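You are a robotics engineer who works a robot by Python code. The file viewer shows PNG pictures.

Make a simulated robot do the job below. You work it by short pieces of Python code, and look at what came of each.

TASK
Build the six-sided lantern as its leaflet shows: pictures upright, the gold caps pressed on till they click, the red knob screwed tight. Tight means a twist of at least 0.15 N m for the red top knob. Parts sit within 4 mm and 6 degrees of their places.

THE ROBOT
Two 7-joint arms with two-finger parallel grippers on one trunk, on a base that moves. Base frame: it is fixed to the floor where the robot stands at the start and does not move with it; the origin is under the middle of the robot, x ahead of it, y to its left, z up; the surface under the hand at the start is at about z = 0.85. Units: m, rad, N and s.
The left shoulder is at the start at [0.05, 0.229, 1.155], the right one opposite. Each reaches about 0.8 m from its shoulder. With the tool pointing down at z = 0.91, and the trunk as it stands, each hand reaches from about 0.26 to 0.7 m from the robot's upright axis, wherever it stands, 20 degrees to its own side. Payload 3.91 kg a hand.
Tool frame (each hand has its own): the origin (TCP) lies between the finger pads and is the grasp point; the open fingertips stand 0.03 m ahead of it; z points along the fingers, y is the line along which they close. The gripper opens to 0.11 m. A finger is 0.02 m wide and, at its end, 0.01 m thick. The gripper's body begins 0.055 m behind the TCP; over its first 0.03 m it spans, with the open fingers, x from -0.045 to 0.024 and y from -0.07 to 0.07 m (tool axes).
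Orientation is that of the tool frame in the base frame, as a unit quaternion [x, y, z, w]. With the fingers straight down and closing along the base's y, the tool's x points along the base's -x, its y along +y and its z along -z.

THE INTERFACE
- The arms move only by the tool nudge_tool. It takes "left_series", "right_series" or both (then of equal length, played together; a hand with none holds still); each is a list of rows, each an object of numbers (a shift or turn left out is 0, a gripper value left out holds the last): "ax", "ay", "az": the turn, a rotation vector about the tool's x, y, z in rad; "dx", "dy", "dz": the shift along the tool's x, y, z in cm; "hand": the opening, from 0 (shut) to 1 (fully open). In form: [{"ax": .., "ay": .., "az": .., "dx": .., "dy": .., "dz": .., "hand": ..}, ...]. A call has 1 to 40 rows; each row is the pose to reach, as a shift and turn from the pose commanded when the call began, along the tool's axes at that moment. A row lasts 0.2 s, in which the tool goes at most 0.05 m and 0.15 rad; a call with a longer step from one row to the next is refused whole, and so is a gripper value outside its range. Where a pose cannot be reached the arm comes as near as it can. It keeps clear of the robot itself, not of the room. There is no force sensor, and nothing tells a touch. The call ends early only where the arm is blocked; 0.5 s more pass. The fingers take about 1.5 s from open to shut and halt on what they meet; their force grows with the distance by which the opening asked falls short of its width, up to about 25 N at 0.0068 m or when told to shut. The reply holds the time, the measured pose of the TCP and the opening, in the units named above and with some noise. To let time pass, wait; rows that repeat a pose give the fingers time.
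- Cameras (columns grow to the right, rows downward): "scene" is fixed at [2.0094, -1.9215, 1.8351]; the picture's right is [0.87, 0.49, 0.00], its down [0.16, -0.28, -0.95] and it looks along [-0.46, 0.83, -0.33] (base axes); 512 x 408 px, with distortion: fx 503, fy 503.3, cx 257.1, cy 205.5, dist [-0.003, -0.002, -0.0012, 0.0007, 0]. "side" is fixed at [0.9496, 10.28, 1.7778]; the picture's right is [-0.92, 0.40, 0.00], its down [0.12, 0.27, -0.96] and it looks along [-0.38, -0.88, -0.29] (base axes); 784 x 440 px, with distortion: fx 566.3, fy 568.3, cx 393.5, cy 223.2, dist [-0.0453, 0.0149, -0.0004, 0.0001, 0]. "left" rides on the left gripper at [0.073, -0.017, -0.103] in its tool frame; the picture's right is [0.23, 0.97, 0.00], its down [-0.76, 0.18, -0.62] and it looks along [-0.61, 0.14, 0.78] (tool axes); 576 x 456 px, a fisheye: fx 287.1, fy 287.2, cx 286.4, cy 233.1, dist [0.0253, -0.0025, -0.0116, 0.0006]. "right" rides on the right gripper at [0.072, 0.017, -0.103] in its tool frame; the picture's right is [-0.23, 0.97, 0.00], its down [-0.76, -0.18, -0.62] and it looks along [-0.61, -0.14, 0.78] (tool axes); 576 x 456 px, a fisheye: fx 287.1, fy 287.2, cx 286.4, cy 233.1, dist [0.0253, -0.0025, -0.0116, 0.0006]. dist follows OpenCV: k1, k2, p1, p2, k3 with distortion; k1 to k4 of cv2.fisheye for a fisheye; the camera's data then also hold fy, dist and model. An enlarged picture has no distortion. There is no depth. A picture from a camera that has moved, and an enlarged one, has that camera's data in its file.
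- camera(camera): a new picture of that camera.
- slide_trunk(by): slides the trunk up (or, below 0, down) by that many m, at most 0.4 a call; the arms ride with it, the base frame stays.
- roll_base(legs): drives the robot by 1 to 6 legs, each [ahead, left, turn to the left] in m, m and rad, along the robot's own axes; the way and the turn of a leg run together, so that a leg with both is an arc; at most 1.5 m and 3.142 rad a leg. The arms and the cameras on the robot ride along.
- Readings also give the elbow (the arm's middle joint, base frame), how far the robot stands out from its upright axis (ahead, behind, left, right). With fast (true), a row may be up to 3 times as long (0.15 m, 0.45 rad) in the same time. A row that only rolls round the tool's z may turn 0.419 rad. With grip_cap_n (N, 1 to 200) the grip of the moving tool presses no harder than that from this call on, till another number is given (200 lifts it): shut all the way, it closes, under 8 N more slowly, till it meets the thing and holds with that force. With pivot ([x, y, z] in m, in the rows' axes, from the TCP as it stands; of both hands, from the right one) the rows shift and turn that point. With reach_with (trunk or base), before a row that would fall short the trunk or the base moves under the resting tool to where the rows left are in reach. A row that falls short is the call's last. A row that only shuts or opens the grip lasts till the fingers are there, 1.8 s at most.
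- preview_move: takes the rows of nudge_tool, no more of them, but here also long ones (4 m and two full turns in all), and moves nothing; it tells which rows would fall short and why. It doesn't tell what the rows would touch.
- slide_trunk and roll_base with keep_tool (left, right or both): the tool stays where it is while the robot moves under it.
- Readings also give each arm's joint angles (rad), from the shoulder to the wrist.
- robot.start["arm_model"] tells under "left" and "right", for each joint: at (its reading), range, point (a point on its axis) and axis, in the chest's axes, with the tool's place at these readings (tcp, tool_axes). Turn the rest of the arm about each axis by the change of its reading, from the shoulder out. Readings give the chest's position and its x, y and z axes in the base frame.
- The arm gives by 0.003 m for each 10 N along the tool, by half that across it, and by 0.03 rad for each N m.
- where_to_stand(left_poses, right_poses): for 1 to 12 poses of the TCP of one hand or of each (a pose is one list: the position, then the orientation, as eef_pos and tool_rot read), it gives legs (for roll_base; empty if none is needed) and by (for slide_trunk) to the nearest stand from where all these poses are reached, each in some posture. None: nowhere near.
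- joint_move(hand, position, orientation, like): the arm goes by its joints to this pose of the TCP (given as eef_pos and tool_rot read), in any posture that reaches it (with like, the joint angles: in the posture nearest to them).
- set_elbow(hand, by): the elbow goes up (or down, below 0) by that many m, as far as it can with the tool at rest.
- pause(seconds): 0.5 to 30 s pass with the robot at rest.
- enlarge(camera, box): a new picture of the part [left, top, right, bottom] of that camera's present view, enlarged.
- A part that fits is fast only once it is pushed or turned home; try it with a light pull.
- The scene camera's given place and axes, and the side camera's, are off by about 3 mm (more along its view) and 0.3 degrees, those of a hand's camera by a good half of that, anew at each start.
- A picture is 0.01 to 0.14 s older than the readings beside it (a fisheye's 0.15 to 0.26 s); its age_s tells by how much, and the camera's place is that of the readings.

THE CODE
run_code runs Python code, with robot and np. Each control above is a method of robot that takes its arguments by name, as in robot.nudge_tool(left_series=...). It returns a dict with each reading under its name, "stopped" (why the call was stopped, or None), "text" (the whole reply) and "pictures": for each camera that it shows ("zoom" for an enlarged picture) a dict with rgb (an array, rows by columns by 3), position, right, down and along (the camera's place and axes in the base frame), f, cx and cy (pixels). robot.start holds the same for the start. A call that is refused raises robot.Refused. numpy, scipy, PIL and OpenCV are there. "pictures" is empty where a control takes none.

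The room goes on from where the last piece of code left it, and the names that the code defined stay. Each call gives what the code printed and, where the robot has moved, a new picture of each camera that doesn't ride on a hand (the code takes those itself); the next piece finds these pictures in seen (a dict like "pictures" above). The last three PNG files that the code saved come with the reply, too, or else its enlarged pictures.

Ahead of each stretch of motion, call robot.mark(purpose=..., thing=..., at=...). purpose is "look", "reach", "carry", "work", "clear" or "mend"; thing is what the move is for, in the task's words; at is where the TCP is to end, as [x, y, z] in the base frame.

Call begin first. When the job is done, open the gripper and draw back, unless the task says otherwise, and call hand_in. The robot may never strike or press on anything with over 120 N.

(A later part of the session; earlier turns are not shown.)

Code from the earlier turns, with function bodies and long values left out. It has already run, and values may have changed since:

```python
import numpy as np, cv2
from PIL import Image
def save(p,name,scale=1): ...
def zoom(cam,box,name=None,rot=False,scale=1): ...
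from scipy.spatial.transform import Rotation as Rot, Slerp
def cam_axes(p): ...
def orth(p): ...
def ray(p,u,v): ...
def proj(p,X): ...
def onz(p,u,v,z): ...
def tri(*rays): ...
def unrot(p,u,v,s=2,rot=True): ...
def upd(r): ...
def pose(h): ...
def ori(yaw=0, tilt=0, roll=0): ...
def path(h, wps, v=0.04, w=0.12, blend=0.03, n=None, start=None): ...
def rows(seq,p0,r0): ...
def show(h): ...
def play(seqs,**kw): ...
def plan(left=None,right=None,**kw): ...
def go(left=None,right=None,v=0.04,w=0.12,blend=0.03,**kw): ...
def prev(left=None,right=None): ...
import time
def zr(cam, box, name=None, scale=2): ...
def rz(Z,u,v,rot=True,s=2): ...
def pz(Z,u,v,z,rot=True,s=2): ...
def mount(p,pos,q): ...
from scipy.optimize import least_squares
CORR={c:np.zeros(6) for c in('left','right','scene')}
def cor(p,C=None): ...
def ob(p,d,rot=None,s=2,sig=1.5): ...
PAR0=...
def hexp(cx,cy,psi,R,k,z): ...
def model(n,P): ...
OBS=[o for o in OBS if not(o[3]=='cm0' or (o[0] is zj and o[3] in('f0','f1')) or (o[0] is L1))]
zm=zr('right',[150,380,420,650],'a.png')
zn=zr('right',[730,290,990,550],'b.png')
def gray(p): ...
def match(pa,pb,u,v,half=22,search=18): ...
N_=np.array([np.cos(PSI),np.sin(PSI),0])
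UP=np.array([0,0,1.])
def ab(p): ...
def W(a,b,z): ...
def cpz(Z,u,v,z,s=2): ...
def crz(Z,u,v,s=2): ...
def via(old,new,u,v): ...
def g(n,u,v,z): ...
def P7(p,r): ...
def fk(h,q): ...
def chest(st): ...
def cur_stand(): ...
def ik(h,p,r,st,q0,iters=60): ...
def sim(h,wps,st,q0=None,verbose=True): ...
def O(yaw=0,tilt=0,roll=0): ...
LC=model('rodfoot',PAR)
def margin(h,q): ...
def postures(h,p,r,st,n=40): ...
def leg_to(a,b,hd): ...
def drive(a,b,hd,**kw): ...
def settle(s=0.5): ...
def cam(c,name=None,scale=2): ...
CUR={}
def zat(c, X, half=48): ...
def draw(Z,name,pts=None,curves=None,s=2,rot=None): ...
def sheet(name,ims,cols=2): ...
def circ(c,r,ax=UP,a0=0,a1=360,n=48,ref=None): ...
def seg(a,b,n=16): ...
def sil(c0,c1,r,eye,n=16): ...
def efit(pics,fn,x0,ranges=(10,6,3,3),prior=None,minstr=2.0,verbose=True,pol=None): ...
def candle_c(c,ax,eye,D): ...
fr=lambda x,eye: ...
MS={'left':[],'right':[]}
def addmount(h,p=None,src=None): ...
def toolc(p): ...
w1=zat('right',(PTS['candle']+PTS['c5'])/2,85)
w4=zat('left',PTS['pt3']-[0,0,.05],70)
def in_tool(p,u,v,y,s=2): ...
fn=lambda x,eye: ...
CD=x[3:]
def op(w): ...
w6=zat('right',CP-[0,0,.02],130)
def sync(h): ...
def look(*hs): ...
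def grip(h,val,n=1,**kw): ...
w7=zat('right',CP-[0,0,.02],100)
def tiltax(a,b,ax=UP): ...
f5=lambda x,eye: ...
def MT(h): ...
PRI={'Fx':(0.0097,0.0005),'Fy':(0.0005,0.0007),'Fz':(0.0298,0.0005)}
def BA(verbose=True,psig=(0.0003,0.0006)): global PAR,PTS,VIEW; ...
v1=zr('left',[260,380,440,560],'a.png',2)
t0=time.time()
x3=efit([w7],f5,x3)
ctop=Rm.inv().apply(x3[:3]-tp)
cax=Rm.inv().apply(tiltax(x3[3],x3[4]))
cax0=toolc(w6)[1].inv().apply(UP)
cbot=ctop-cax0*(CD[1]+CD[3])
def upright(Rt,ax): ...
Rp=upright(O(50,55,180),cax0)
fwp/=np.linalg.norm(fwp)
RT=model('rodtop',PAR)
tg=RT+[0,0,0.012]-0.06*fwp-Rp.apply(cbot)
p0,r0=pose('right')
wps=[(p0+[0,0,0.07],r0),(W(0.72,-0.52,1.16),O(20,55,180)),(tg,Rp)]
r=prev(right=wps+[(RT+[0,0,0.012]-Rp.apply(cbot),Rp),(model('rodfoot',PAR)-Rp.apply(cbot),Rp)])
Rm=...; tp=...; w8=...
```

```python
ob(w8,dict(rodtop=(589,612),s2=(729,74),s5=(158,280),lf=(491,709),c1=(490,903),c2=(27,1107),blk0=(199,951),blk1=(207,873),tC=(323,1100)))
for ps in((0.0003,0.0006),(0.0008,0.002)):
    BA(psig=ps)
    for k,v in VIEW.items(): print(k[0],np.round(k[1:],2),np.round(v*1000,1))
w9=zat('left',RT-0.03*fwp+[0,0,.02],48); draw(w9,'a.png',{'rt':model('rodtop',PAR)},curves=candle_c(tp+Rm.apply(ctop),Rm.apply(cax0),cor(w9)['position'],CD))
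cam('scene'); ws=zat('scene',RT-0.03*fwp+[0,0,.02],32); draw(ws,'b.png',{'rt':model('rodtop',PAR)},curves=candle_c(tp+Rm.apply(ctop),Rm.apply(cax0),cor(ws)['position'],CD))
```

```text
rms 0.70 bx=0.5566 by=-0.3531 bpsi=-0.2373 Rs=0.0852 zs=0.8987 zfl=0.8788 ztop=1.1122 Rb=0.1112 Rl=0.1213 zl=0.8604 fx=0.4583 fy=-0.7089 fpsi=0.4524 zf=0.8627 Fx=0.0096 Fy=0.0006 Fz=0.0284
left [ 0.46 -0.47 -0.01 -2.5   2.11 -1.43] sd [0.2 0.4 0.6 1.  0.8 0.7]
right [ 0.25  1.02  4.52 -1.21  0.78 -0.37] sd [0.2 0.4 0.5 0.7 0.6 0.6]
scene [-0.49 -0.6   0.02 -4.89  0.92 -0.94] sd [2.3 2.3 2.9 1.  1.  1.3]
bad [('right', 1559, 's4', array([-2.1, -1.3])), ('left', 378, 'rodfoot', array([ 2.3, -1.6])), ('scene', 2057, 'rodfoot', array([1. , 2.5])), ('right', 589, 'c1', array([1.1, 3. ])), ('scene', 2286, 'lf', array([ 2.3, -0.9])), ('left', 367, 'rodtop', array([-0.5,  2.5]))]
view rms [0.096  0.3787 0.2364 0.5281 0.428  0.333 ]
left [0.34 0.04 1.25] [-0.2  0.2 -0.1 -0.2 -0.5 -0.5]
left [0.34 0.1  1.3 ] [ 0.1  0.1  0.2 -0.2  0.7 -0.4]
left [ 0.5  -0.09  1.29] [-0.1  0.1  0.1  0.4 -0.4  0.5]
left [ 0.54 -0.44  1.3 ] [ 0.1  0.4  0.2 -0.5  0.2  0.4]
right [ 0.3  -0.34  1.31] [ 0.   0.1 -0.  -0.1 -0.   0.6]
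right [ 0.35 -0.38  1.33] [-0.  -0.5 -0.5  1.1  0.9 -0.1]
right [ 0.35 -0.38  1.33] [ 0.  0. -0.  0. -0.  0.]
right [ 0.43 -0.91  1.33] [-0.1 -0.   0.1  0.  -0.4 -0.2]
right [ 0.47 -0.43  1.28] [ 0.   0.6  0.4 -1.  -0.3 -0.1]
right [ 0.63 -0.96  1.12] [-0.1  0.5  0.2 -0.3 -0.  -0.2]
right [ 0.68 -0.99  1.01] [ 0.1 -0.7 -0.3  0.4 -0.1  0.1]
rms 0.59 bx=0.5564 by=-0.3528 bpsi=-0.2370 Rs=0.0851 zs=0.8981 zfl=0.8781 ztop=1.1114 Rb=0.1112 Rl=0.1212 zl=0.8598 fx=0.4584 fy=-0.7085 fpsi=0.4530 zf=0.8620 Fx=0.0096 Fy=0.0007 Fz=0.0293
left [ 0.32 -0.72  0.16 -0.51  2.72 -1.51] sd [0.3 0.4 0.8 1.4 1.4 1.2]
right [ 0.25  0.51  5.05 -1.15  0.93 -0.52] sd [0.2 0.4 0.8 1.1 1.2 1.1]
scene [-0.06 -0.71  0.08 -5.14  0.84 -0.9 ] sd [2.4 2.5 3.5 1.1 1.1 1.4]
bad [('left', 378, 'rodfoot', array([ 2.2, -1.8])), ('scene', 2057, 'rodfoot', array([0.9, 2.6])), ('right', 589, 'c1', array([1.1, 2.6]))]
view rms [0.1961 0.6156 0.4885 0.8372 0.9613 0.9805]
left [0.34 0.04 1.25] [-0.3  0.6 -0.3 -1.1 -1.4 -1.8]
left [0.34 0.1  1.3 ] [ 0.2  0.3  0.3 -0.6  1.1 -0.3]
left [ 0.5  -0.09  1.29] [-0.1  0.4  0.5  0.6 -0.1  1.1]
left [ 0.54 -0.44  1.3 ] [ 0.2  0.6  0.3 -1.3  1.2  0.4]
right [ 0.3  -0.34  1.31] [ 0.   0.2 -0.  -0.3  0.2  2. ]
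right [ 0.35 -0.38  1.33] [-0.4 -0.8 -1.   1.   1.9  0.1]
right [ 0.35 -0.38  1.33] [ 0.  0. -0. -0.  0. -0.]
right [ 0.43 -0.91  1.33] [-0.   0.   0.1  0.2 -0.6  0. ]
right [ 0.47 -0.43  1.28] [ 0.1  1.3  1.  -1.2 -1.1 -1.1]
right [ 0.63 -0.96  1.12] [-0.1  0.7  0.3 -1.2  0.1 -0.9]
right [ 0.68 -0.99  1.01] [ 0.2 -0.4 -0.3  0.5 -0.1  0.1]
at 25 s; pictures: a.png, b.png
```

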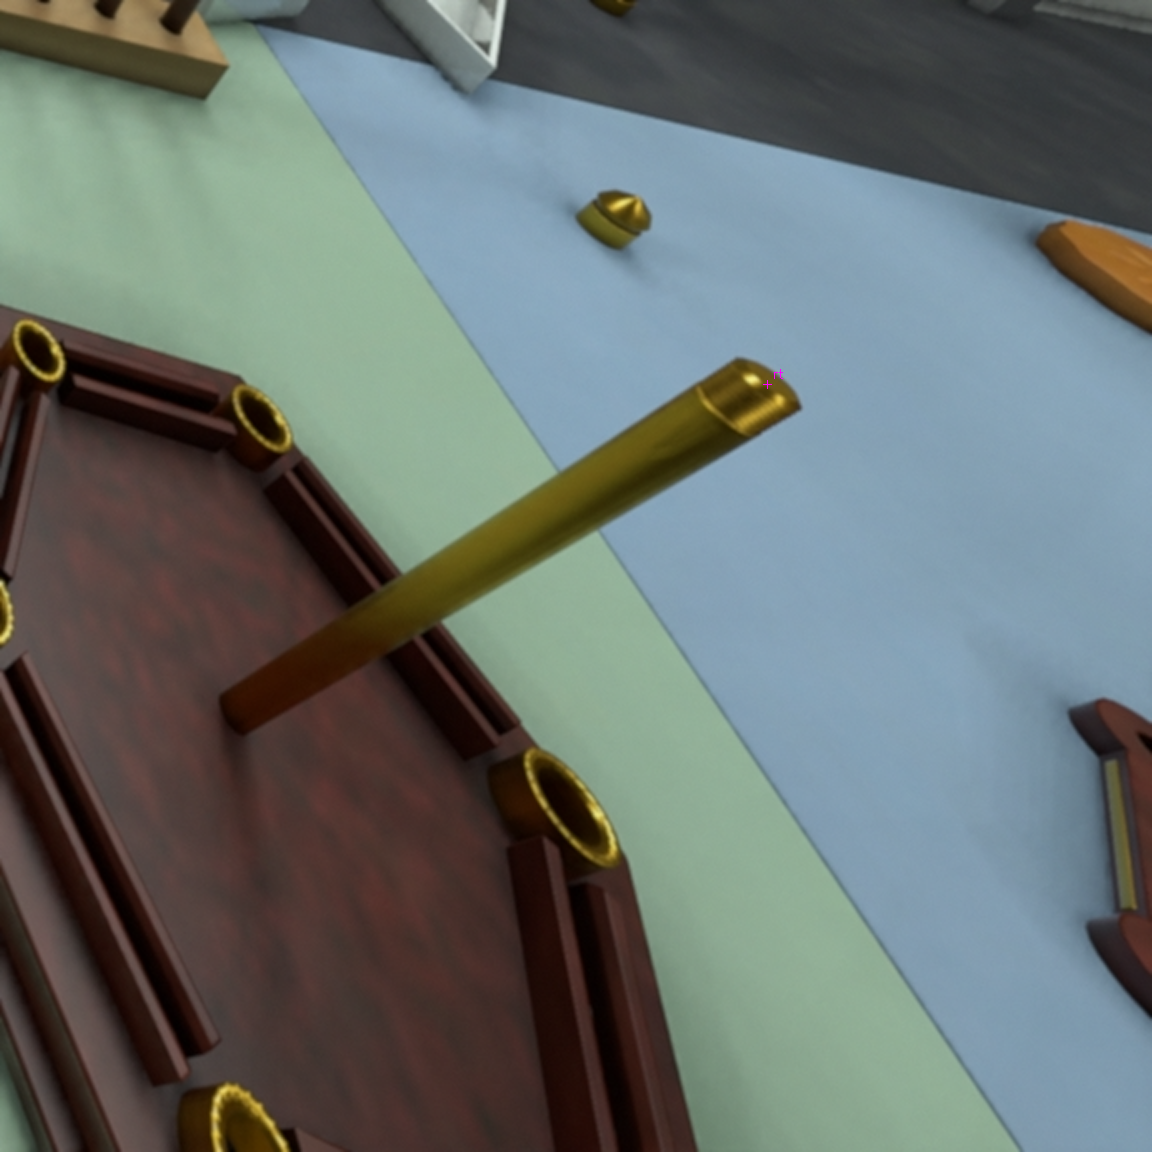

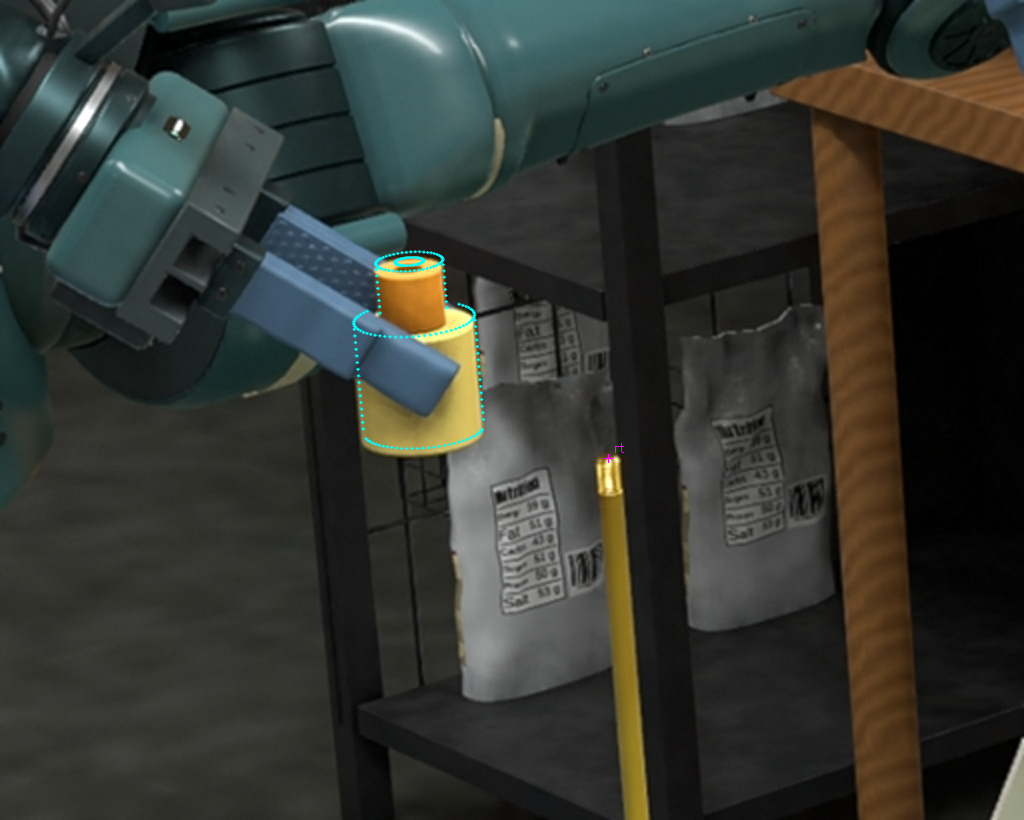

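```python
CD=np.array([0.0199,0.0397,0.011,0.0203,0.0046]); HC=CD[1]+CD[3]
def scene_shift(ws,X0,curves,**kw):
    # fit a shift across the scene camera's view
    q=cor(ws); d=X0-q['position']; d/=np.linalg.norm(d); e1=np.cross(d,UP); e1/=np.linalg.norm(e1); e2=np.cross(e1,d)
    x=efit([ws],lambda x,eye: curves(X0+x[0]*e1+x[1]*e2,eye),[0,0],prior=[.01,.01],**kw); return X0+x[0]*e1+x[1]*e2,e1,e2
def rod_c(X,eye,L=0.06): return sil(X-[0,0,0.014],X-[0,0,L],0.004,eye,20)
xc=efit([w8],lambda x,eye: candle_c(x[:3],Rm.apply(cax0),eye,CD),tp+Rm.apply(ctop)); ctop=Rm.inv().apply(xc-tp); cbot=ctop-cax0*HC; print(ctop,cbot)
Xs,e1,e2=scene_shift(ws,xc,lambda X,eye: candle_c(X,Rm.apply(cax0),eye,CD),ranges=(6,4,2,2))
RT=model('rodtop',PAR); Rs_,_,_=scene_shift(ws,RT,lambda X,eye: rod_c(X,eye),ranges=(5,3,2))
print('scene: candle',(Xs-xc)@e1,(Xs-xc)@e2,'rod',(Rs_-RT)@e1)
o,d=crz(w8,589,612); sref=RT+e1*((Rs_-RT)@e1)-(Xs-xc)
for nm,X in(('on z',o+d*(RT[2]-o[2])/d[2]),('on z shifted',o+d*(sref[2]-o[2])/d[2]),('by e1',o+d*((sref-o)@e1)/(d@e1))): print(nm,X,(X-sref)@e1)
print(RT,sref)
```

```text
efit [ 0.5073 -0.3877  1.1836] n 222 med 0.60 in 0.77
[ 0.023  -0.0001 -0.0007] [-0.026   0.0001  0.0339]
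efit [-0.0008 -0.0019] n 213 med 0.38 in 0.91
efit [0.0002 0.0002] n 42 med 0.10 in 1.00
scene: candle -0.0007519758958322908 -0.0018590218616929592 rod 0.00015287658108863723
on z [ 0.5585 -0.3517  1.1114] 0.0013308380112098466
on z shifted [ 0.5576 -0.3526  1.1131] 7.890777629714482e-05
by e1 [ 0.5576 -0.3526  1.1132] -2.7649695837684255e-17
[ 0.5564 -0.3528  1.1114] [ 0.5567 -0.3518  1.1131]
at 25 s; pictures: none, as the robot has not moved
```

```python
RTl=o+d*(sref[2]-o[2])/d[2]; Rq=upright(Rm,cax0)
tg=RTl+[0,0,0.005]-Rq.apply(cbot)
robot.mark(purpose='carry',thing='lantern candle',at=[float(x) for x in tg])
go(right=[(tg,Rq)],v=0.02); look(); tp,Rm=pose('right'); print('err',tp-tg,(Rq.inv()*Rm).as_rotvec())
cam('scene'); ws=zat('scene',RT,32); xc=tp+Rm.apply(ctop); xb=tp+Rm.apply(cbot)
Xs,e1,e2=scene_shift(ws,xc,lambda X,eye: candle_c(X,Rm.apply(cax0),eye,CD),ranges=(6,4,2,2)); Rs_,_,_=scene_shift(ws,RT,lambda X,eye: rod_c(X,eye),ranges=(5,3,2))
print('scene: bore minus rod',(Xs-Rm.apply(cax0)*HC-Rs_)@e1, 'height',(Xs-Rm.apply(cax0)*HC-Rs_)@e2)
w10=zat('right',RT,100); w11=zat('left',RT,48)
kn={'rt':RTl,'foot':RTl-[0,0,.233],**{'s%d'%k:model('s%d'%k,PAR) for k in range(6)}}
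sheet('a.png',[draw(p,None,kn,curves=candle_c(xc,Rm.apply(cax0),cor(p)['position'],CD)+rod_c(xb,cor(p)['position'],.2),s=1) for p in(w10,w11)]+[cv2.copyMakeBorder(draw(ws,None,s=1),0,102,0,0,0)],3)
```

```text
right p [ 0.5482 -0.3613  1.1582] z [ 0.6568  0.4897 -0.5734] y [ 0.5964 -0.8027 -0.0023] open 0.0371 q [ 2.    0.05 -1.49  2.02  1.07 -1.12 -1.78] elb [ 0.45 -0.75  1.29]
err [ 0.0013 -0.0011  0.0001] [0.0012 0.0053 0.0001]
efit [-0.0008 -0.0017] n 212 med 0.32 in 0.93
efit [0.0002 0.0002] n 42 med 0.12 in 1.00
scene: bore minus rod 0.000516751811946697 height 0.003970455085731862
at 27 s; pictures: scene, side, a.png
```

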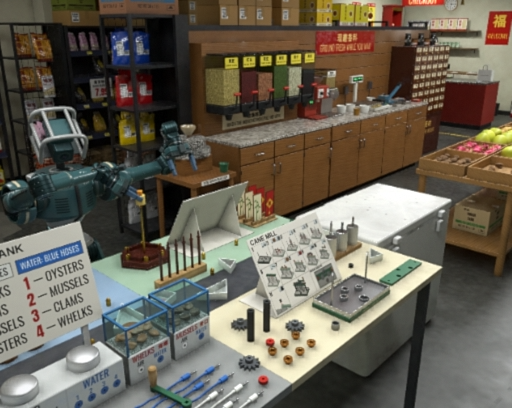

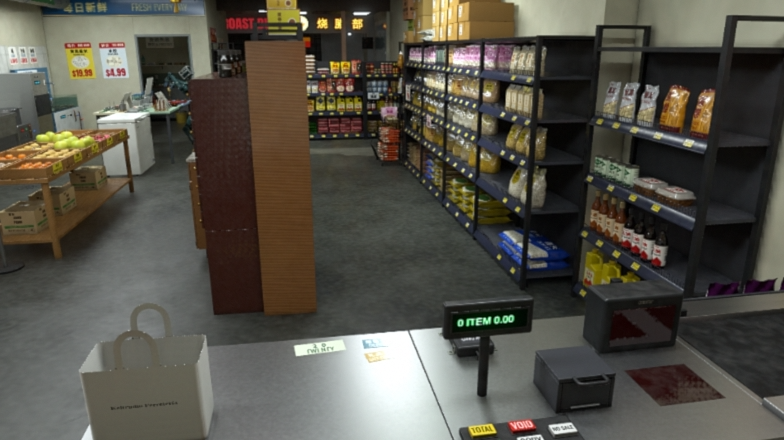

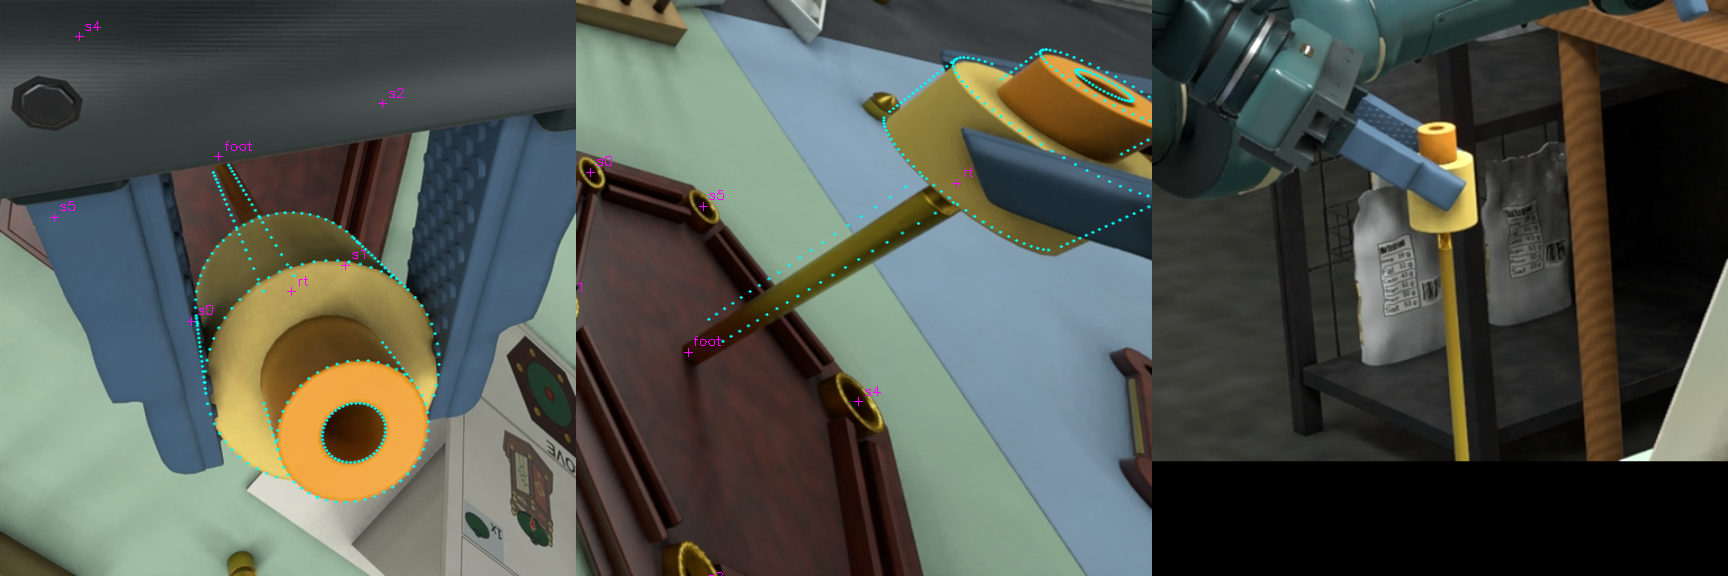

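```python
def across(Z,X0,curves,**kw): return scene_shift(Z,X0,curves,**kw)
def cand_vis(X,eye):
    c=candle_c(X,Rm.apply(cax0),eye,CD); return c
Xl,e1l,e2l=across(w11,xc,cand_vis,ranges=(14,8,4,3)); Rl_,_,_=across(w11,RT,lambda X,eye: rod_c(X,eye,0.1),ranges=(14,8,4,2))
print('left: bore-rod',(Xl-Rm.apply(cax0)*HC-Rl_)@e1l,e1l)
Rr_,e1r,_=across(w10,RT,lambda X,eye: sil(X-[0,0,0.09],X-[0,0,0.2],0.004,eye,20),ranges=(8,4,2))
print('right: bore-rod',(xb-Rr_)@e1r,e1r,'scene',(Xs-Rm.apply(cax0)*HC-Rs_)@e1,e1)
A=np.array([e1l[:2],e1r[:2],e1[:2]]); b=np.array([(Xl-Rm.apply(cax0)*HC-Rl_)@e1l,(xb-Rr_)@e1r,(Xs-Rm.apply(cax0)*HC-Rs_)@e1])
dl=np.linalg.lstsq(A,b,rcond=None)[0]; print(dl,A@dl-b)
```

```text
efit [ 0.0009 -0.0013] n 183 med 0.39 in 0.85
efit [-0.0001  0.0137] n 38 med 0.05 in 0.97
left: bore-rod -0.0014906948687508333 [-0.973  -0.2309  0.    ]
efit [0.001 0.002] n 42 med 0.09 in 1.00
right: bore-rod 0.0016406426634506877 [ 0.8302 -0.5574  0.    ] scene 0.000516751811946697 [ 0.734   0.6791 -0.    ]
[ 0.0016 -0.0008] [0.0001 0.0001 0.0001]
at 27 s; pictures: none, as the robot has not moved
```

```python
def bore_off():
    global tp,Rm
    tp,Rm=pose('right'); cam('scene'); xc=tp+Rm.apply(ctop); xb=tp+Rm.apply(cbot); axw=Rm.apply(cax0)
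    ws=zat('scene',xc-[0,0,.05],32); wl=zat('left',xc-[0,0,.05],48); wr=zat('right',xb,100); A=[];b=[]
    cv=lambda X,eye: candle_c(X,axw,eye,CD); top=np.r_[RT[:2],min(RT[2],xb[2]-0.005)]
    for Z,rg in((ws,(6,4,2,2)),(wl,(14,8,4,3))):
        X,e1,e2=scene_shift(Z,xc,cv,ranges=rg,verbose=False); Rr,_,_=scene_shift(Z,top,lambda X,eye: rod_c(X,eye,0.08),ranges=rg,verbose=False); A.append(e1[:2]); b.append((X-axw*HC-Rr)@e1)
    Rr,e1,_=scene_shift(wr,top,lambda X,eye: sil(X-[0,0,0.09],X-[0,0,0.2],0.004,eye,20),ranges=(8,4,2),verbose=False); A.append(e1[:2]); b.append((xb-Rr)@e1)
    A=np.array(A); dl=np.linalg.lstsq(A,b,rcond=None)[0]; print('offset',dl*1000,'res',(A@dl-b)*1000,'bottom z',xb[2]); return np.r_[dl,0]
Rq=upright(Rm,cax0); tg=xb-np.r_[dl,0.002]-Rq.apply(cbot)
go(right=[(tg,Rq)],v=0.002); look(); print('err',pose('right')[0]-tg,(Rq.inv()*pose('right')[1]).as_rotvec()); dl=bore_off()
```

```text
right p [ 0.547  -0.3593  1.1561] z [ 0.653   0.4854 -0.5813] y [ 0.5939 -0.8045 -0.0046] open 0.0371 q [ 2.    0.05 -1.49  2.02  1.08 -1.13 -1.77] elb [ 0.45 -0.75  1.29]
err [ 0.0007  0.0008 -0.0007] [ 0.0013 -0.0023  0.0012]
offset [-0.1272  0.7024] res [0.138  0.1805 0.0908] bottom z 1.1155676784877375
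at 28 s; pictures: scene, side, 149_zoom.png, 150_zoom.png, 151_zoom.png
```

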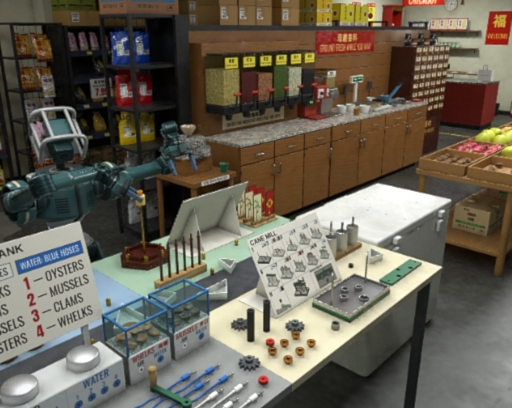

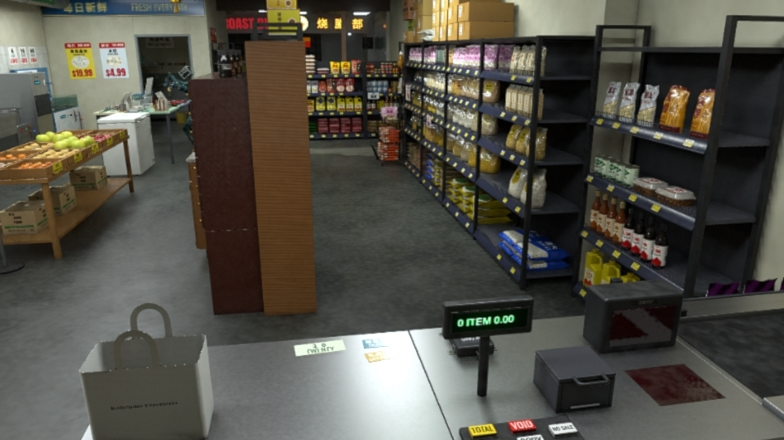

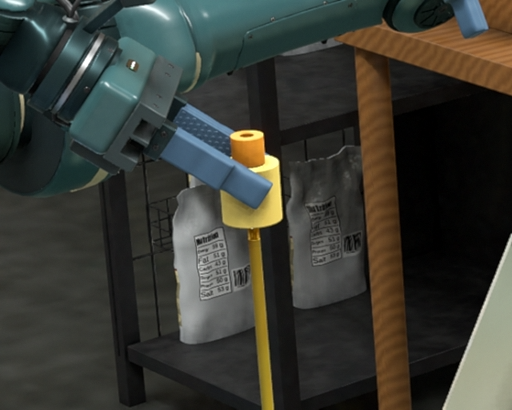

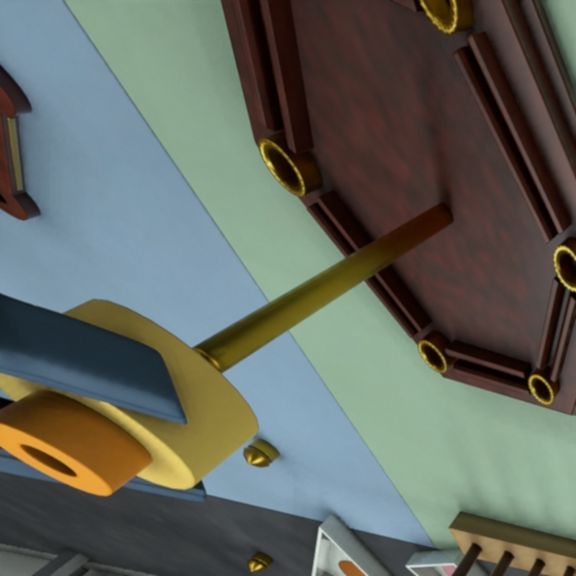

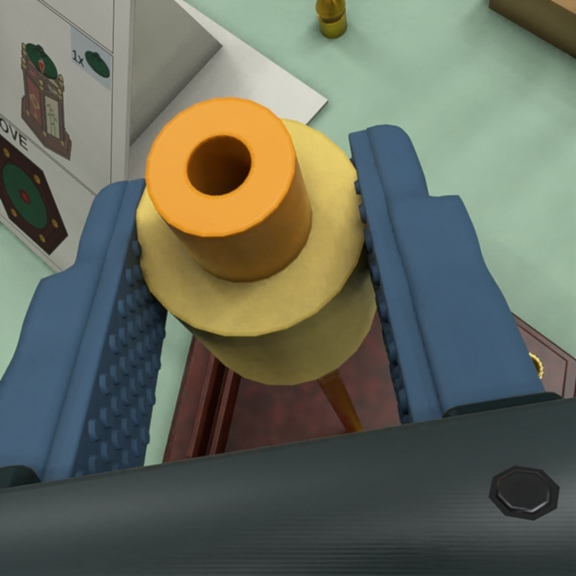

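```python
def blank(): Image.new('RGB',(8,8)).save('a.png')
tp,Rm=pose('right')
robot.mark(purpose='carry',thing='lantern candle',at=[float(x) for x in tp-[0,0,0.237]])
go(right=[(tp-0.7*dl-[0,0,.002],Rm,None,0.002),(tp-0.7*dl-[0,0,.026],Rm)],v=0.005,blend=0.001); look()
t2,R2_=pose('right'); print(t2-tp,(Rm.inv()*R2_).as_rotvec())
wr=zat('right',t2+R2_.apply(cbot),100); x=efit([wr],f5,np.r_[t2+R2_.apply(ctop),0,0]); print('slip',R2_.inv().apply(x[:3]-t2)-ctop,x[3:])
dl=bore_off(); draw(wr,'a.png',curves=f5(x,cor(wr)['position']),s=1)
```

```text
right p [ 0.548  -0.3601  1.13  ] z [ 0.6542  0.4856 -0.5799] y [ 0.5937 -0.8047 -0.0041] open 0.0371 q [ 1.96  0.04 -1.54  2.05  0.99 -1.12 -1.72] elb [ 0.46 -0.75  1.28]
[-0.0007 -0.0009 -0.027 ] [-0.0019 -0.0016 -0.0011]
efit [ 0.5577 -0.3527  1.1482 -0.0065  0.0074] n 222 med 0.51 in 0.77
slip [-0.0001 -0.      0.0003] [-0.0065  0.0074]
offset [0.2745 0.0004] res [0.1579 0.2066 0.1045] bottom z 1.0885432589722164
at 31 s; pictures: scene, side, a.png
```

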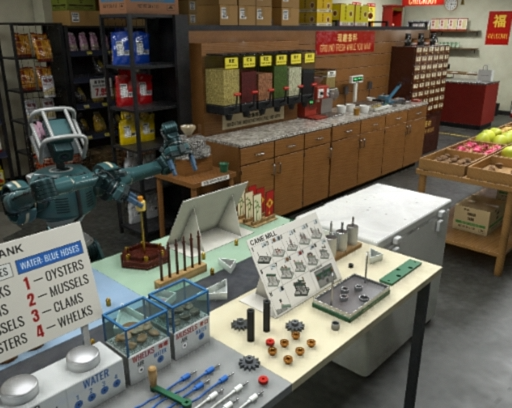

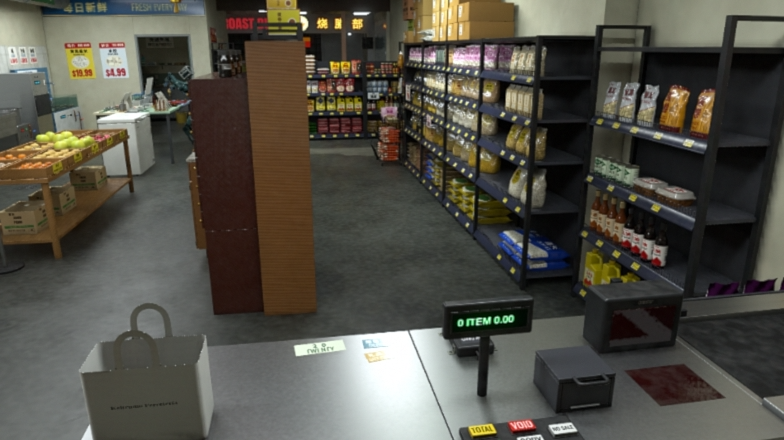

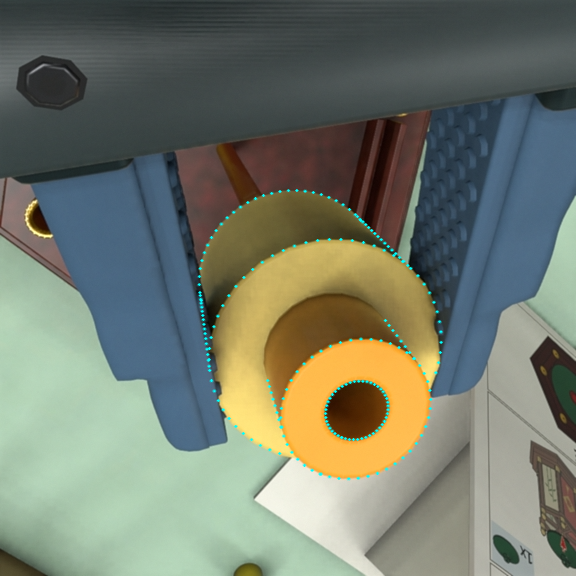

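```python
tp,Rm=pose('right'); zb=(tp+Rm.apply(cbot))[2]; tg=tp-dl*0.5-[0,0,zb-0.8805]
robot.mark(purpose='carry',thing='lantern candle',at=[float(x) for x in tg])
go(right=[(tg+[0,0,0.015],Rm,None,0.016),(tg,Rm,None,0.006)],blend=0.005); look()
t2,R2_=pose('right'); print(t2-tg,(Rm.inv()*R2_).as_rotvec())
wr=zat('right',t2+R2_.apply(cbot),130); x=efit([wr],f5,np.r_[t2+R2_.apply(ctop),0,0]); print('slip',R2_.inv().apply(x[:3]-t2)-ctop,x[3:])
cam('scene'); ws=zat('scene',t2,40); wl=zat('left',LC,60)
kn={**{'s%d'%k:model('s%d'%k,PAR) for k in range(6)},'rt':model('rodtop',PAR)}
sheet('a.png',[draw(wr,None,kn,s=1),draw(wl,None,kn,s=1),cv2.copyMakeBorder(draw(ws,None,kn,s=1),0,102,0,0,0)],3)
```

```text
right p [ 0.5472 -0.36    0.9226] z [ 0.6551  0.4845 -0.5797] y [ 0.5934 -0.8049 -0.0021] open 0.0371 q [ 1.55 -0.06 -1.98  2.    0.33 -1.09 -1.45] elb [ 0.49 -0.73  1.14]
[ 0.0002 -0.0009  0.0003] [ 0.001  -0.0005  0.0002]
efit [ 0.5578 -0.3537  0.9406 -0.0032  0.0059] n 215 med 0.41 in 0.78
slip [-0.0001 -0.      0.0003] [-0.0032  0.0059]
at 35 s; pictures: scene, side, a.png
```

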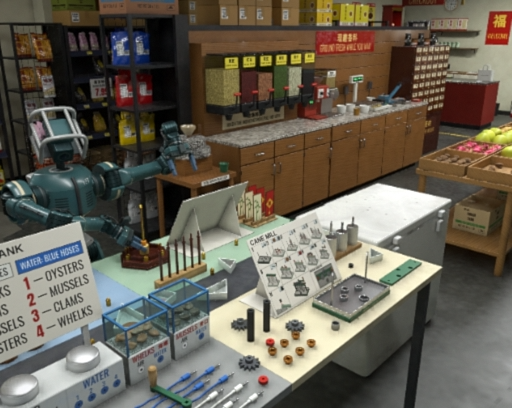

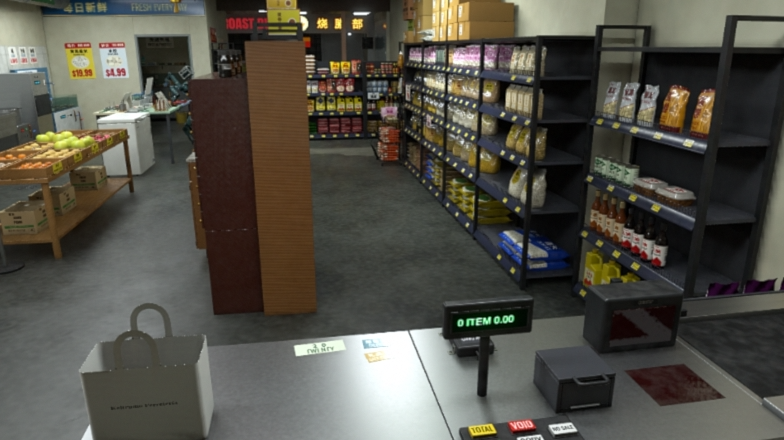

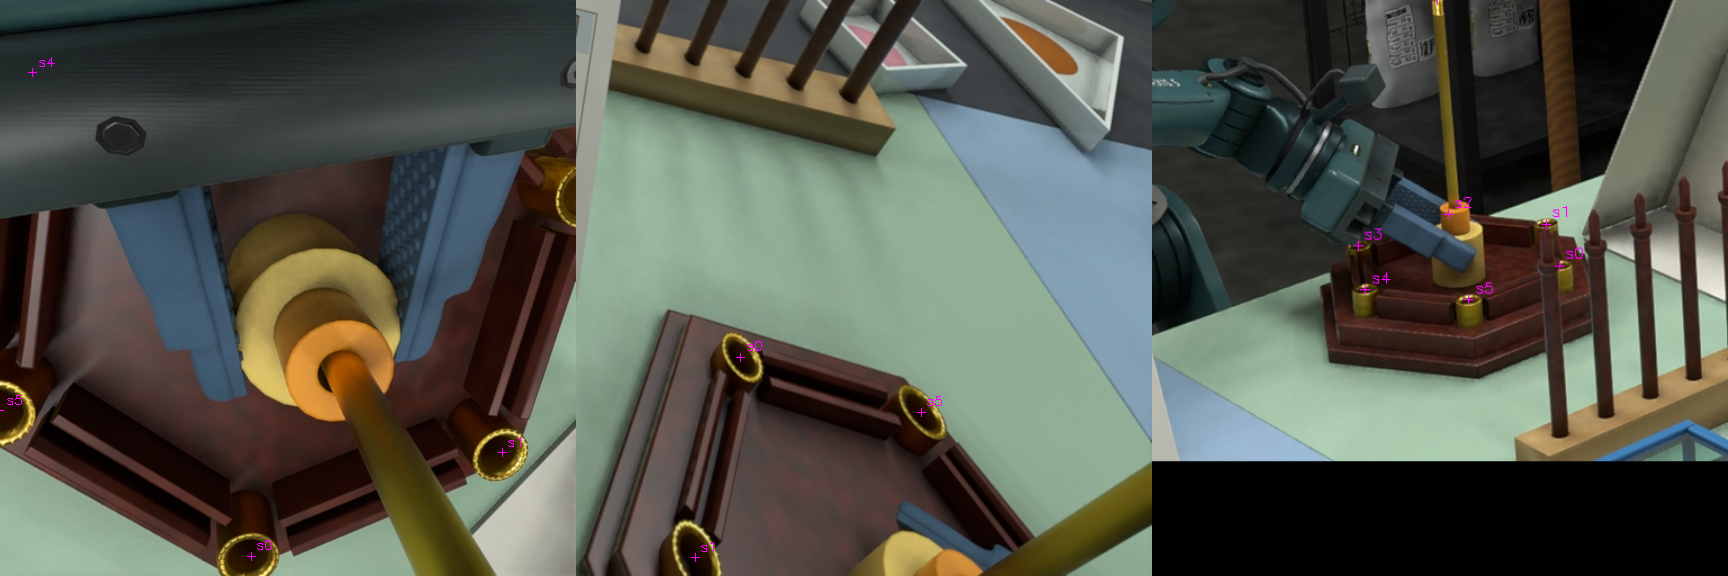

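```python
u1=zat('right',(model('s0',PAR)+model('s1',PAR))/2-[0,0,.008],95); u2=zat('right',(model('s0',PAR)+model('s5',PAR))/2-[0,0,.008],95)
draw(u1,'a.png'); draw(u2,'b.png')
```

```text
at 35 s; pictures: a.png, b.png
```

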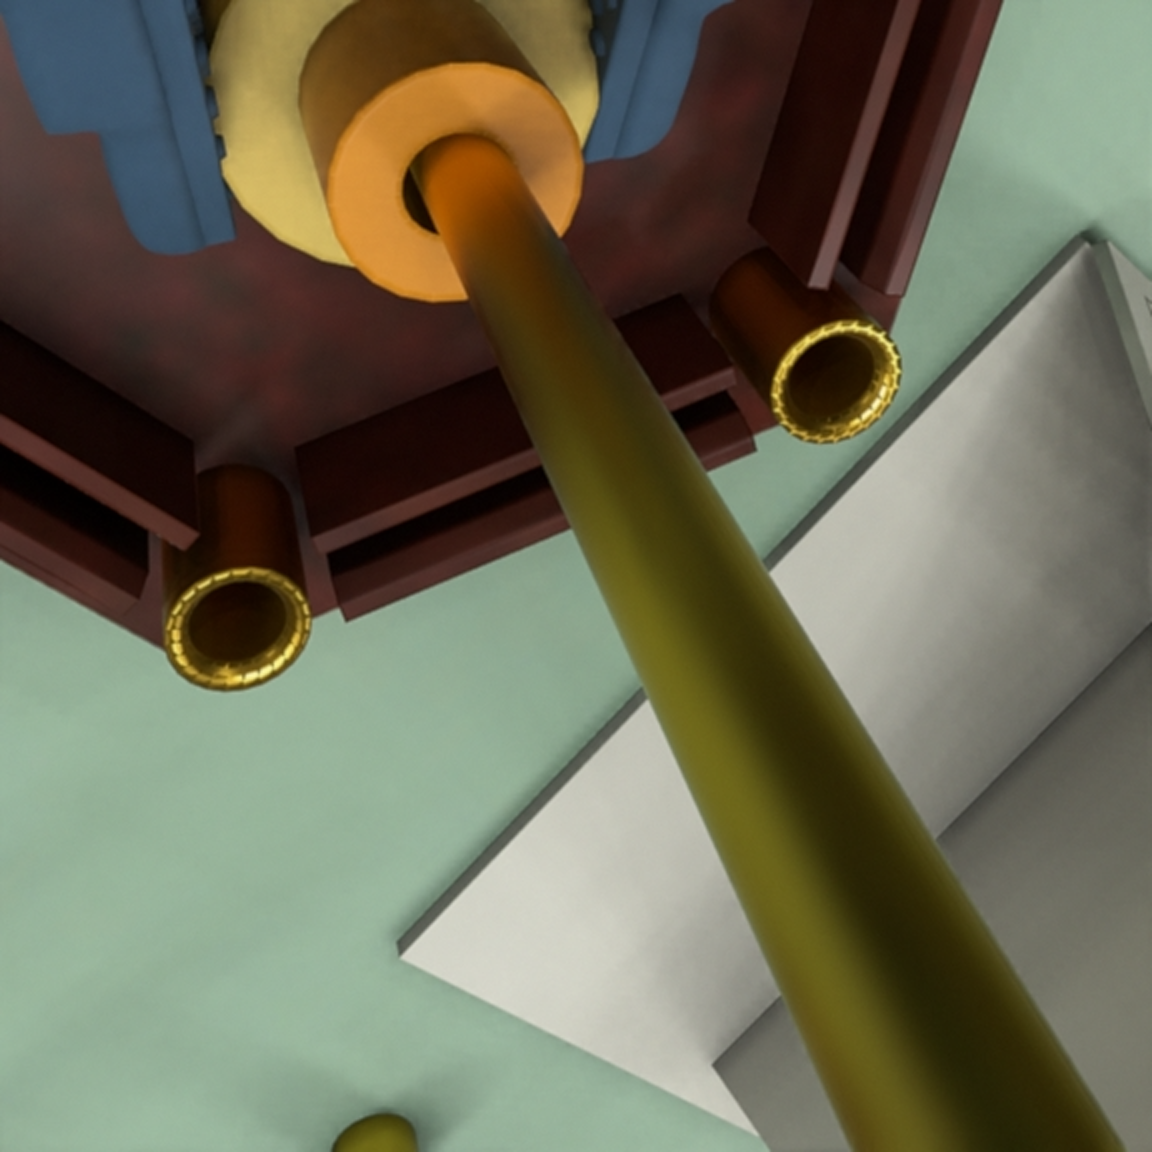

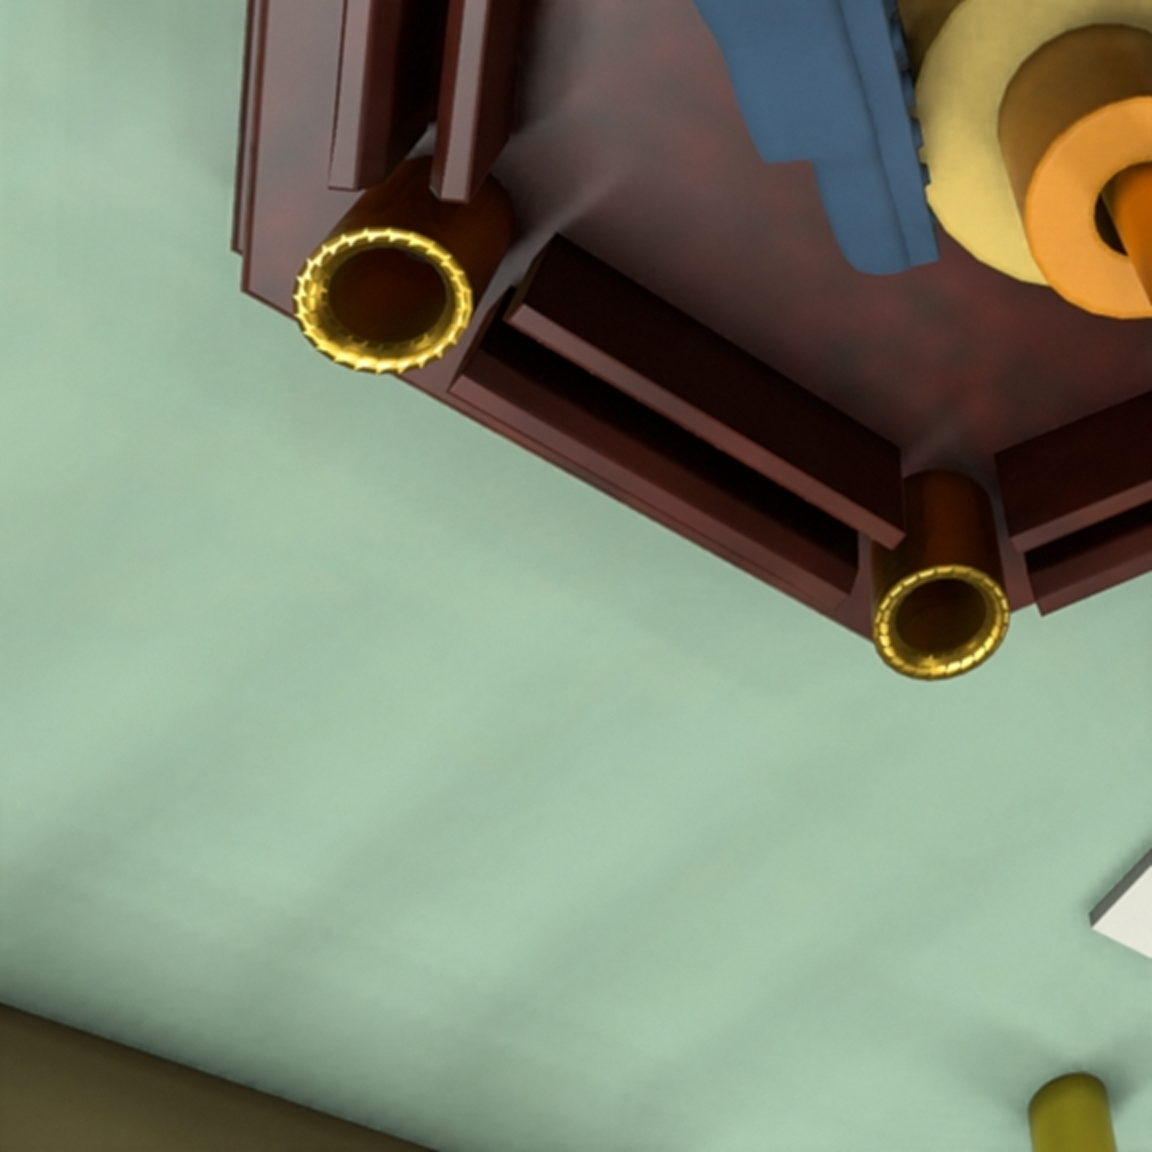

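```python
ob(u1,dict(s0=(238,628),s1=(836,381),lf=(399,956))); ob(u2,dict(s5=(383,299),s0=(941,621)))
BA(psig=(0.0008,0.002))
def vcor(p):
    d=CORR[p['cam']]+VIEW.get((p['cam'],)+tuple(p['position']),0); return cor(p,{p['cam']:d})
def side(k):  # slot between sockets k and k+1: centre, along, outward
    a=PAR['bpsi']+np.radians(60+60*k); nv=np.array([np.cos(a),np.sin(a),0]); return np.array([PAR['bx'],PAR['by'],PAR['zfl']])+nv*PAR['Rs']*np.cos(np.pi/6),np.cross(UP,nv),nv
def sc(Z,k,u,v,h):
    c,al,nv=side(k); X=onz(vcor(Z),*unrot(Z,u,v),PAR['zfl']+h)-c; return np.round([X@al*1000,X@nv*1000],1)
print('floor',sc(u1,0,295,448,0),sc(u1,0,683,294,0),sc(u2,5,558,233,0),sc(u2,5,902,449,0))
for h in(.014,.016,.018,.02): print(h,sc(u1,0,312,537,h),sc(u1,0,735,366,h),sc(u1,0,320,553,h),sc(u1,0,346,621,h),sc(u1,0,757,449,h),'| side4',sc(u2,4,329,188,h),sc(u2,4,356,189,h),sc(u2,4,441,199,h),sc(u2,4,469,201,h))
for h in(.012,.014,.016): print('chamfer foot',h,sc(u2,4,364,185,h),sc(u2,4,429,185,h))
for nm,(u,v) in dict(o1=(294,299),o2=(473,299),i1=(328,293),i2=(446,293)).items(): print(nm,np.linalg.norm((onz(vcor(u2),*unrot(u2,u,v),PAR['zs']-(0 if nm[0]=='o' else .002))-model('s5',PAR))[:2]))
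```

```text
rms 0.60 bx=0.5566 by=-0.3529 bpsi=-0.2371 Rs=0.0851 zs=0.8983 zfl=0.8783 ztop=1.1114 Rb=0.1112 Rl=0.1212 zl=0.8599 fx=0.4585 fy=-0.7085 fpsi=0.4526 zf=0.8621 Fx=0.0096 Fy=0.0006 Fz=0.0293
left [ 0.36 -0.73  0.37 -0.44  2.43 -1.66] sd [0.3 0.4 0.8 1.4 1.4 1.2]
right [ 0.34  0.48  5.29 -1.17  0.44 -0.72] sd [0.2 0.4 0.7 1.1 1.1 1.1]
scene [-0.24 -0.64 -0.38 -5.24  1.   -0.35] sd [2.4 2.5 3.4 1.1 1.1 1.4]
bad [('left', 378, 'rodfoot', array([ 2.2, -1.7])), ('scene', 2057, 'rodfoot', array([0.9, 2.4])), ('right', 589, 'c1', array([1.1, 2.6])), ('scene', 2286, 'lf', array([ 2.7, -0.3]))]
view rms [0.1887 0.5937 0.4746 0.7896 0.9483 1.0979]
floor [-29.9  -6.6] [30.5 -6.3] [-29.4  -7. ] [30.8 -7. ]
0.014 [-30.4  -3.4] [31.3 -3.2] [-30.2  -0.5] [-30.5  11.7] [31.3 11.5] | side4 [32.4  8.6] [32.2  5.8] [32.4 -3.5] [32.3 -6.6]
0.016 [-30.1  -5.2] [30.8 -5. ] [-29.9  -2.3] [-30.2   9.7] [30.7  9.5] | side4 [31.4  8. ] [31.2  5.2] [31.3 -4. ] [31.2 -7. ]
0.018 [-29.7  -7. ] [30.2 -6.7] [-29.6  -4.1] [-29.9   7.7] [30.2  7.6] | side4 [30.3  7.3] [30.1  4.5] [30.2 -4.5] [30.1 -7.5]
0.02 [-29.4  -8.7] [29.7 -8.5] [-29.3  -5.9] [-29.5   5.8] [29.6  5.6] | side4 [29.2  6.6] [29.   3.9] [29.2 -5. ] [29.1 -7.9]
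chamfer foot 0.012 [32.7  5.6] [31.8 -1.5]
chamfer foot 0.014 [31.6  5. ] [30.7 -2. ]
chamfer foot 0.016 [30.5  4.4] [29.7 -2.5]
o1 0.00930781385144875
o2 0.009615853303906956
i1 0.006563344049572471
i2 0.006119848841822946
at 35 s; pictures: none, as the robot has not moved
```

```python
def in_toolz(p,u,v,z,s=2):
    tp,Rm=toolc(p); o,d=crz(p,u,v,s); o=Rm.inv().apply(o-tp); d=Rm.inv().apply(d); return o+d*(z-o[2])/d[2]
print(in_toolz(CUR['right'],171,434,-.055),in_toolz(CUR['right'],972,305,-.055),in_toolz(CUR['right'],140,445,-.055))
PAN={n:(PTS[n+'L']+PTS[n+'R'])/2 for n in('r0','r1','r2','g1','g2')}; PAN['g0']=PAN['g1']-0.06*N_
for k,v in PAN.items(): print(k,ab(v))
def slot_yaw(k,base):  # tool yaw (table frame) with y across slot k, nearest to base
    y=60+60*k+90
    return base+((y-base+90)%180-90)
ZG=1.03; ZP=1.05
def test(st,base,q0):
    out=[]
    for n,k in(('r0',5),('r2',3),('g2',4),('g0',0),('r1',1),('g1',2)):
        pk=np.r_[PAN[n][:2],ZG]; c=side(k)[0]; pl=np.r_[c[:2],ZP]; sy=slot_yaw(k,base)
        q=np.array(q0,float); w=0; mm=9; ez=9
        s=(pk+[0,0,.1],O(base))
        q,e,_,_=ik('left',*s,st,q,150)
        for wp in[(pk,O(base)),(pk+[0,0,.18],O(base)),(W(0.58,0.1,1.21),O((base+sy)/2)),(pl+[0,0,.17],O(sy)),(pl,O(sy))]:
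            for p,r,_ in path('left',[wp],start=s,v=0.08,w=0.3):
                q,e,el,wr=ik('left',p,r,st,q,25); w=max(w,e); mm=min(mm,margin('left',q).min()); ez=min(ez,el[2])
            s=wp
            if wp[0] is pk: qa=q.copy()
        out.append((n,k,round(w,4),round(mm,2),round(ez,2),np.round(qa,1),np.round(q,1)))
    return out
for st in[(0.27,-0.03,-15,0.10),(0.25,0.0,-30,0.10)]:
    for base,q7 in((90,-0.5),(-90,2.0)):
        print(st,base)
        for o in test(st,base,[2,1,-1.3,1.2,-1.3,1.6,q7]): print('  ',*o)
```

```text
[ 0.022   0.0552 -0.055 ] [ 0.0214 -0.0573 -0.055 ] [ 0.0226  0.0599 -0.055 ]
r0 [0.5858 0.5436 1.0202]
r1 [0.6464 0.5435 1.0201]
r2 [0.7161 0.543  1.0205]
g1 [0.6457 0.453  1.0206]
g2 [0.7058 0.4532 1.021 ]
g0 [0.5857 0.453  1.0206]
(0.27, -0.03, -15, 0.1) 90
   r0 5 0.0002 0.04 1.23 [ 1.7  2.2 -1.7  1.7 -1.6  1.5 -1.7] [ 1.5  0.  -1.5  1.3 -1.6  1.6 -0. ]
   r2 3 0.2542 0.04 1.25 [ 1.7  1.8 -1.8  1.4 -1.6  1.5 -1.7] [-1.1  2.5  1.2  2.2 -1.3  0.9  1.2]
   g2 4 0.2286 0.04 1.25 [ 1.7  1.8 -1.7  1.7 -1.6  1.5 -1.4] [-1.1  2.5  1.2  2.1 -1.3  0.9 -1. ]
   g0 0 0.0001 0.04 1.22 [ 1.7  2.2 -1.8  2.1 -1.7  1.6 -1.4] [ 1.6  0.2 -1.6  1.7 -1.6  1.5  1.2]
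   r1 1 0.0002 0.04 1.23 [ 1.8  2.  -1.8  1.6 -1.7  1.6 -1.7] [ 1.5  0.2 -1.6  1.9 -1.6  1.6 -0.6]
   g1 2 0.2667 0.04 1.23 [ 1.7  2.  -1.8  1.9 -1.7  1.5 -1.4] [-1.1  2.5  1.2  2.3 -1.4  1.   0.3]
(0.27, -0.03, -15, 0.1) -90
   r0 5 0.0002 0.04 1.23 [ 1.7  2.2 -1.7  1.7 -1.6  1.5  1.4] [ 2.  -0.2 -2.3  1.3 -0.8  1.   2.9]
   r2 3 0.3229 0.04 1.24 [ 1.7  1.8 -1.8  1.4 -1.6  1.5  1.4] [-1.   2.5  0.7  2.1 -0.2  0.4  3. ]
   g2 4 0.2286 0.04 1.24 [ 1.7  1.8 -1.8  1.7 -1.6  1.5  1.8] [-1.1  2.5  1.2  2.1 -1.3  0.9  2.2]
   g0 0 0.2379 0.04 1.21 [ 1.8  2.2 -1.8  2.1 -1.7  1.6  1.7] [-0.9  2.5  0.5  2.  -0.4  0.5  3. ]
   r1 1 0.0002 0.04 1.22 [ 1.8  2.  -1.8  1.6 -1.7  1.6  1.4] [ 1.5  0.2 -1.6  1.9 -1.6  1.6  2.5]
   g1 2 0.2011 0.04 1.23 [ 1.8  2.  -1.8  1.9 -1.7  1.5  1.7] [-1.1  2.5  1.1  2.1 -1.1  0.9  3. ]
(0.25, 0.0, -30, 0.1) 90
   r0 5 0.1079 0.04 1.22 [ 1.6  2.5 -1.7  1.8 -1.6  1.5 -1.8] [-1.1  2.5  1.   1.9 -1.3  1.1  0.1]
   r2 3 0.0013 0.04 1.24 [ 1.7  2.1 -1.7  1.5 -1.6  1.5 -1.7] [ 1.6  0.  -1.6  1.4 -1.5  1.5  1.4]
   g2 4 0.0008 0.04 1.22 [ 1.7  2.2 -1.7  1.8 -1.7  1.6 -1.4] [ 1.5  0.1 -1.5  1.3 -1.7  1.6 -0.9]
   g0 0 0.0572 0.04 1.17 [ 0.9  2.5 -1.6  2.1 -1.3  0.9 -1.5] [-1.1  2.5  1.   2.  -1.3  1.1  1.2]
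   r1 1 0.0034 0.04 1.21 [ 1.8  2.3 -1.7  1.7 -1.7  1.6 -1.7] [ 1.4  0.4 -1.4  2.  -1.7  1.7 -0.6]
   g1 2 0.0028 0.04 1.22 [ 1.7  2.4 -1.7  2.  -1.7  1.6 -1.4] [ 1.5  0.2 -1.6  1.8 -1.6  1.6  0.6]
(0.25, 0.0, -30, 0.1) -90
   r0 5 0.1167 0.04 1.22 [ 1.6  2.5 -1.7  1.8 -1.6  1.5  1.4] [-1.1  2.5  1.   1.8 -1.1  1.   3. ]
   r2 3 0.297 0.04 1.23 [ 1.7  2.1 -1.7  1.5 -1.6  1.5  1.4] [-1.   2.5  0.5  2.1 -0.1  0.1  3. ]
   g2 4 0.0007 0.04 1.2 [ 1.9  2.2 -1.8  1.8 -1.7  1.6  1.7] [ 1.5  0.1 -1.5  1.3 -1.7  1.6  2.2]
   g0 0 0.2209 0.04 1.17 [ 0.9  2.5 -1.6  2.1 -1.3  0.9  1.6] [-0.8  2.5  0.3  2.  -0.2  0.4  3. ]
   r1 1 0.0033 0.04 1.21 [ 1.8  2.3 -1.7  1.7 -1.7  1.6  1.4] [ 1.4  0.4 -1.4  2.  -1.7  1.7  2.6]
   g1 2 0.185 0.04 1.2 [ 1.8  2.4 -1.7  2.  -1.7  1.6  1.7] [-1.   2.5  0.9  2.1 -1.   0.9  3. ]
at 35 s; pictures: none, as the robot has not moved
```

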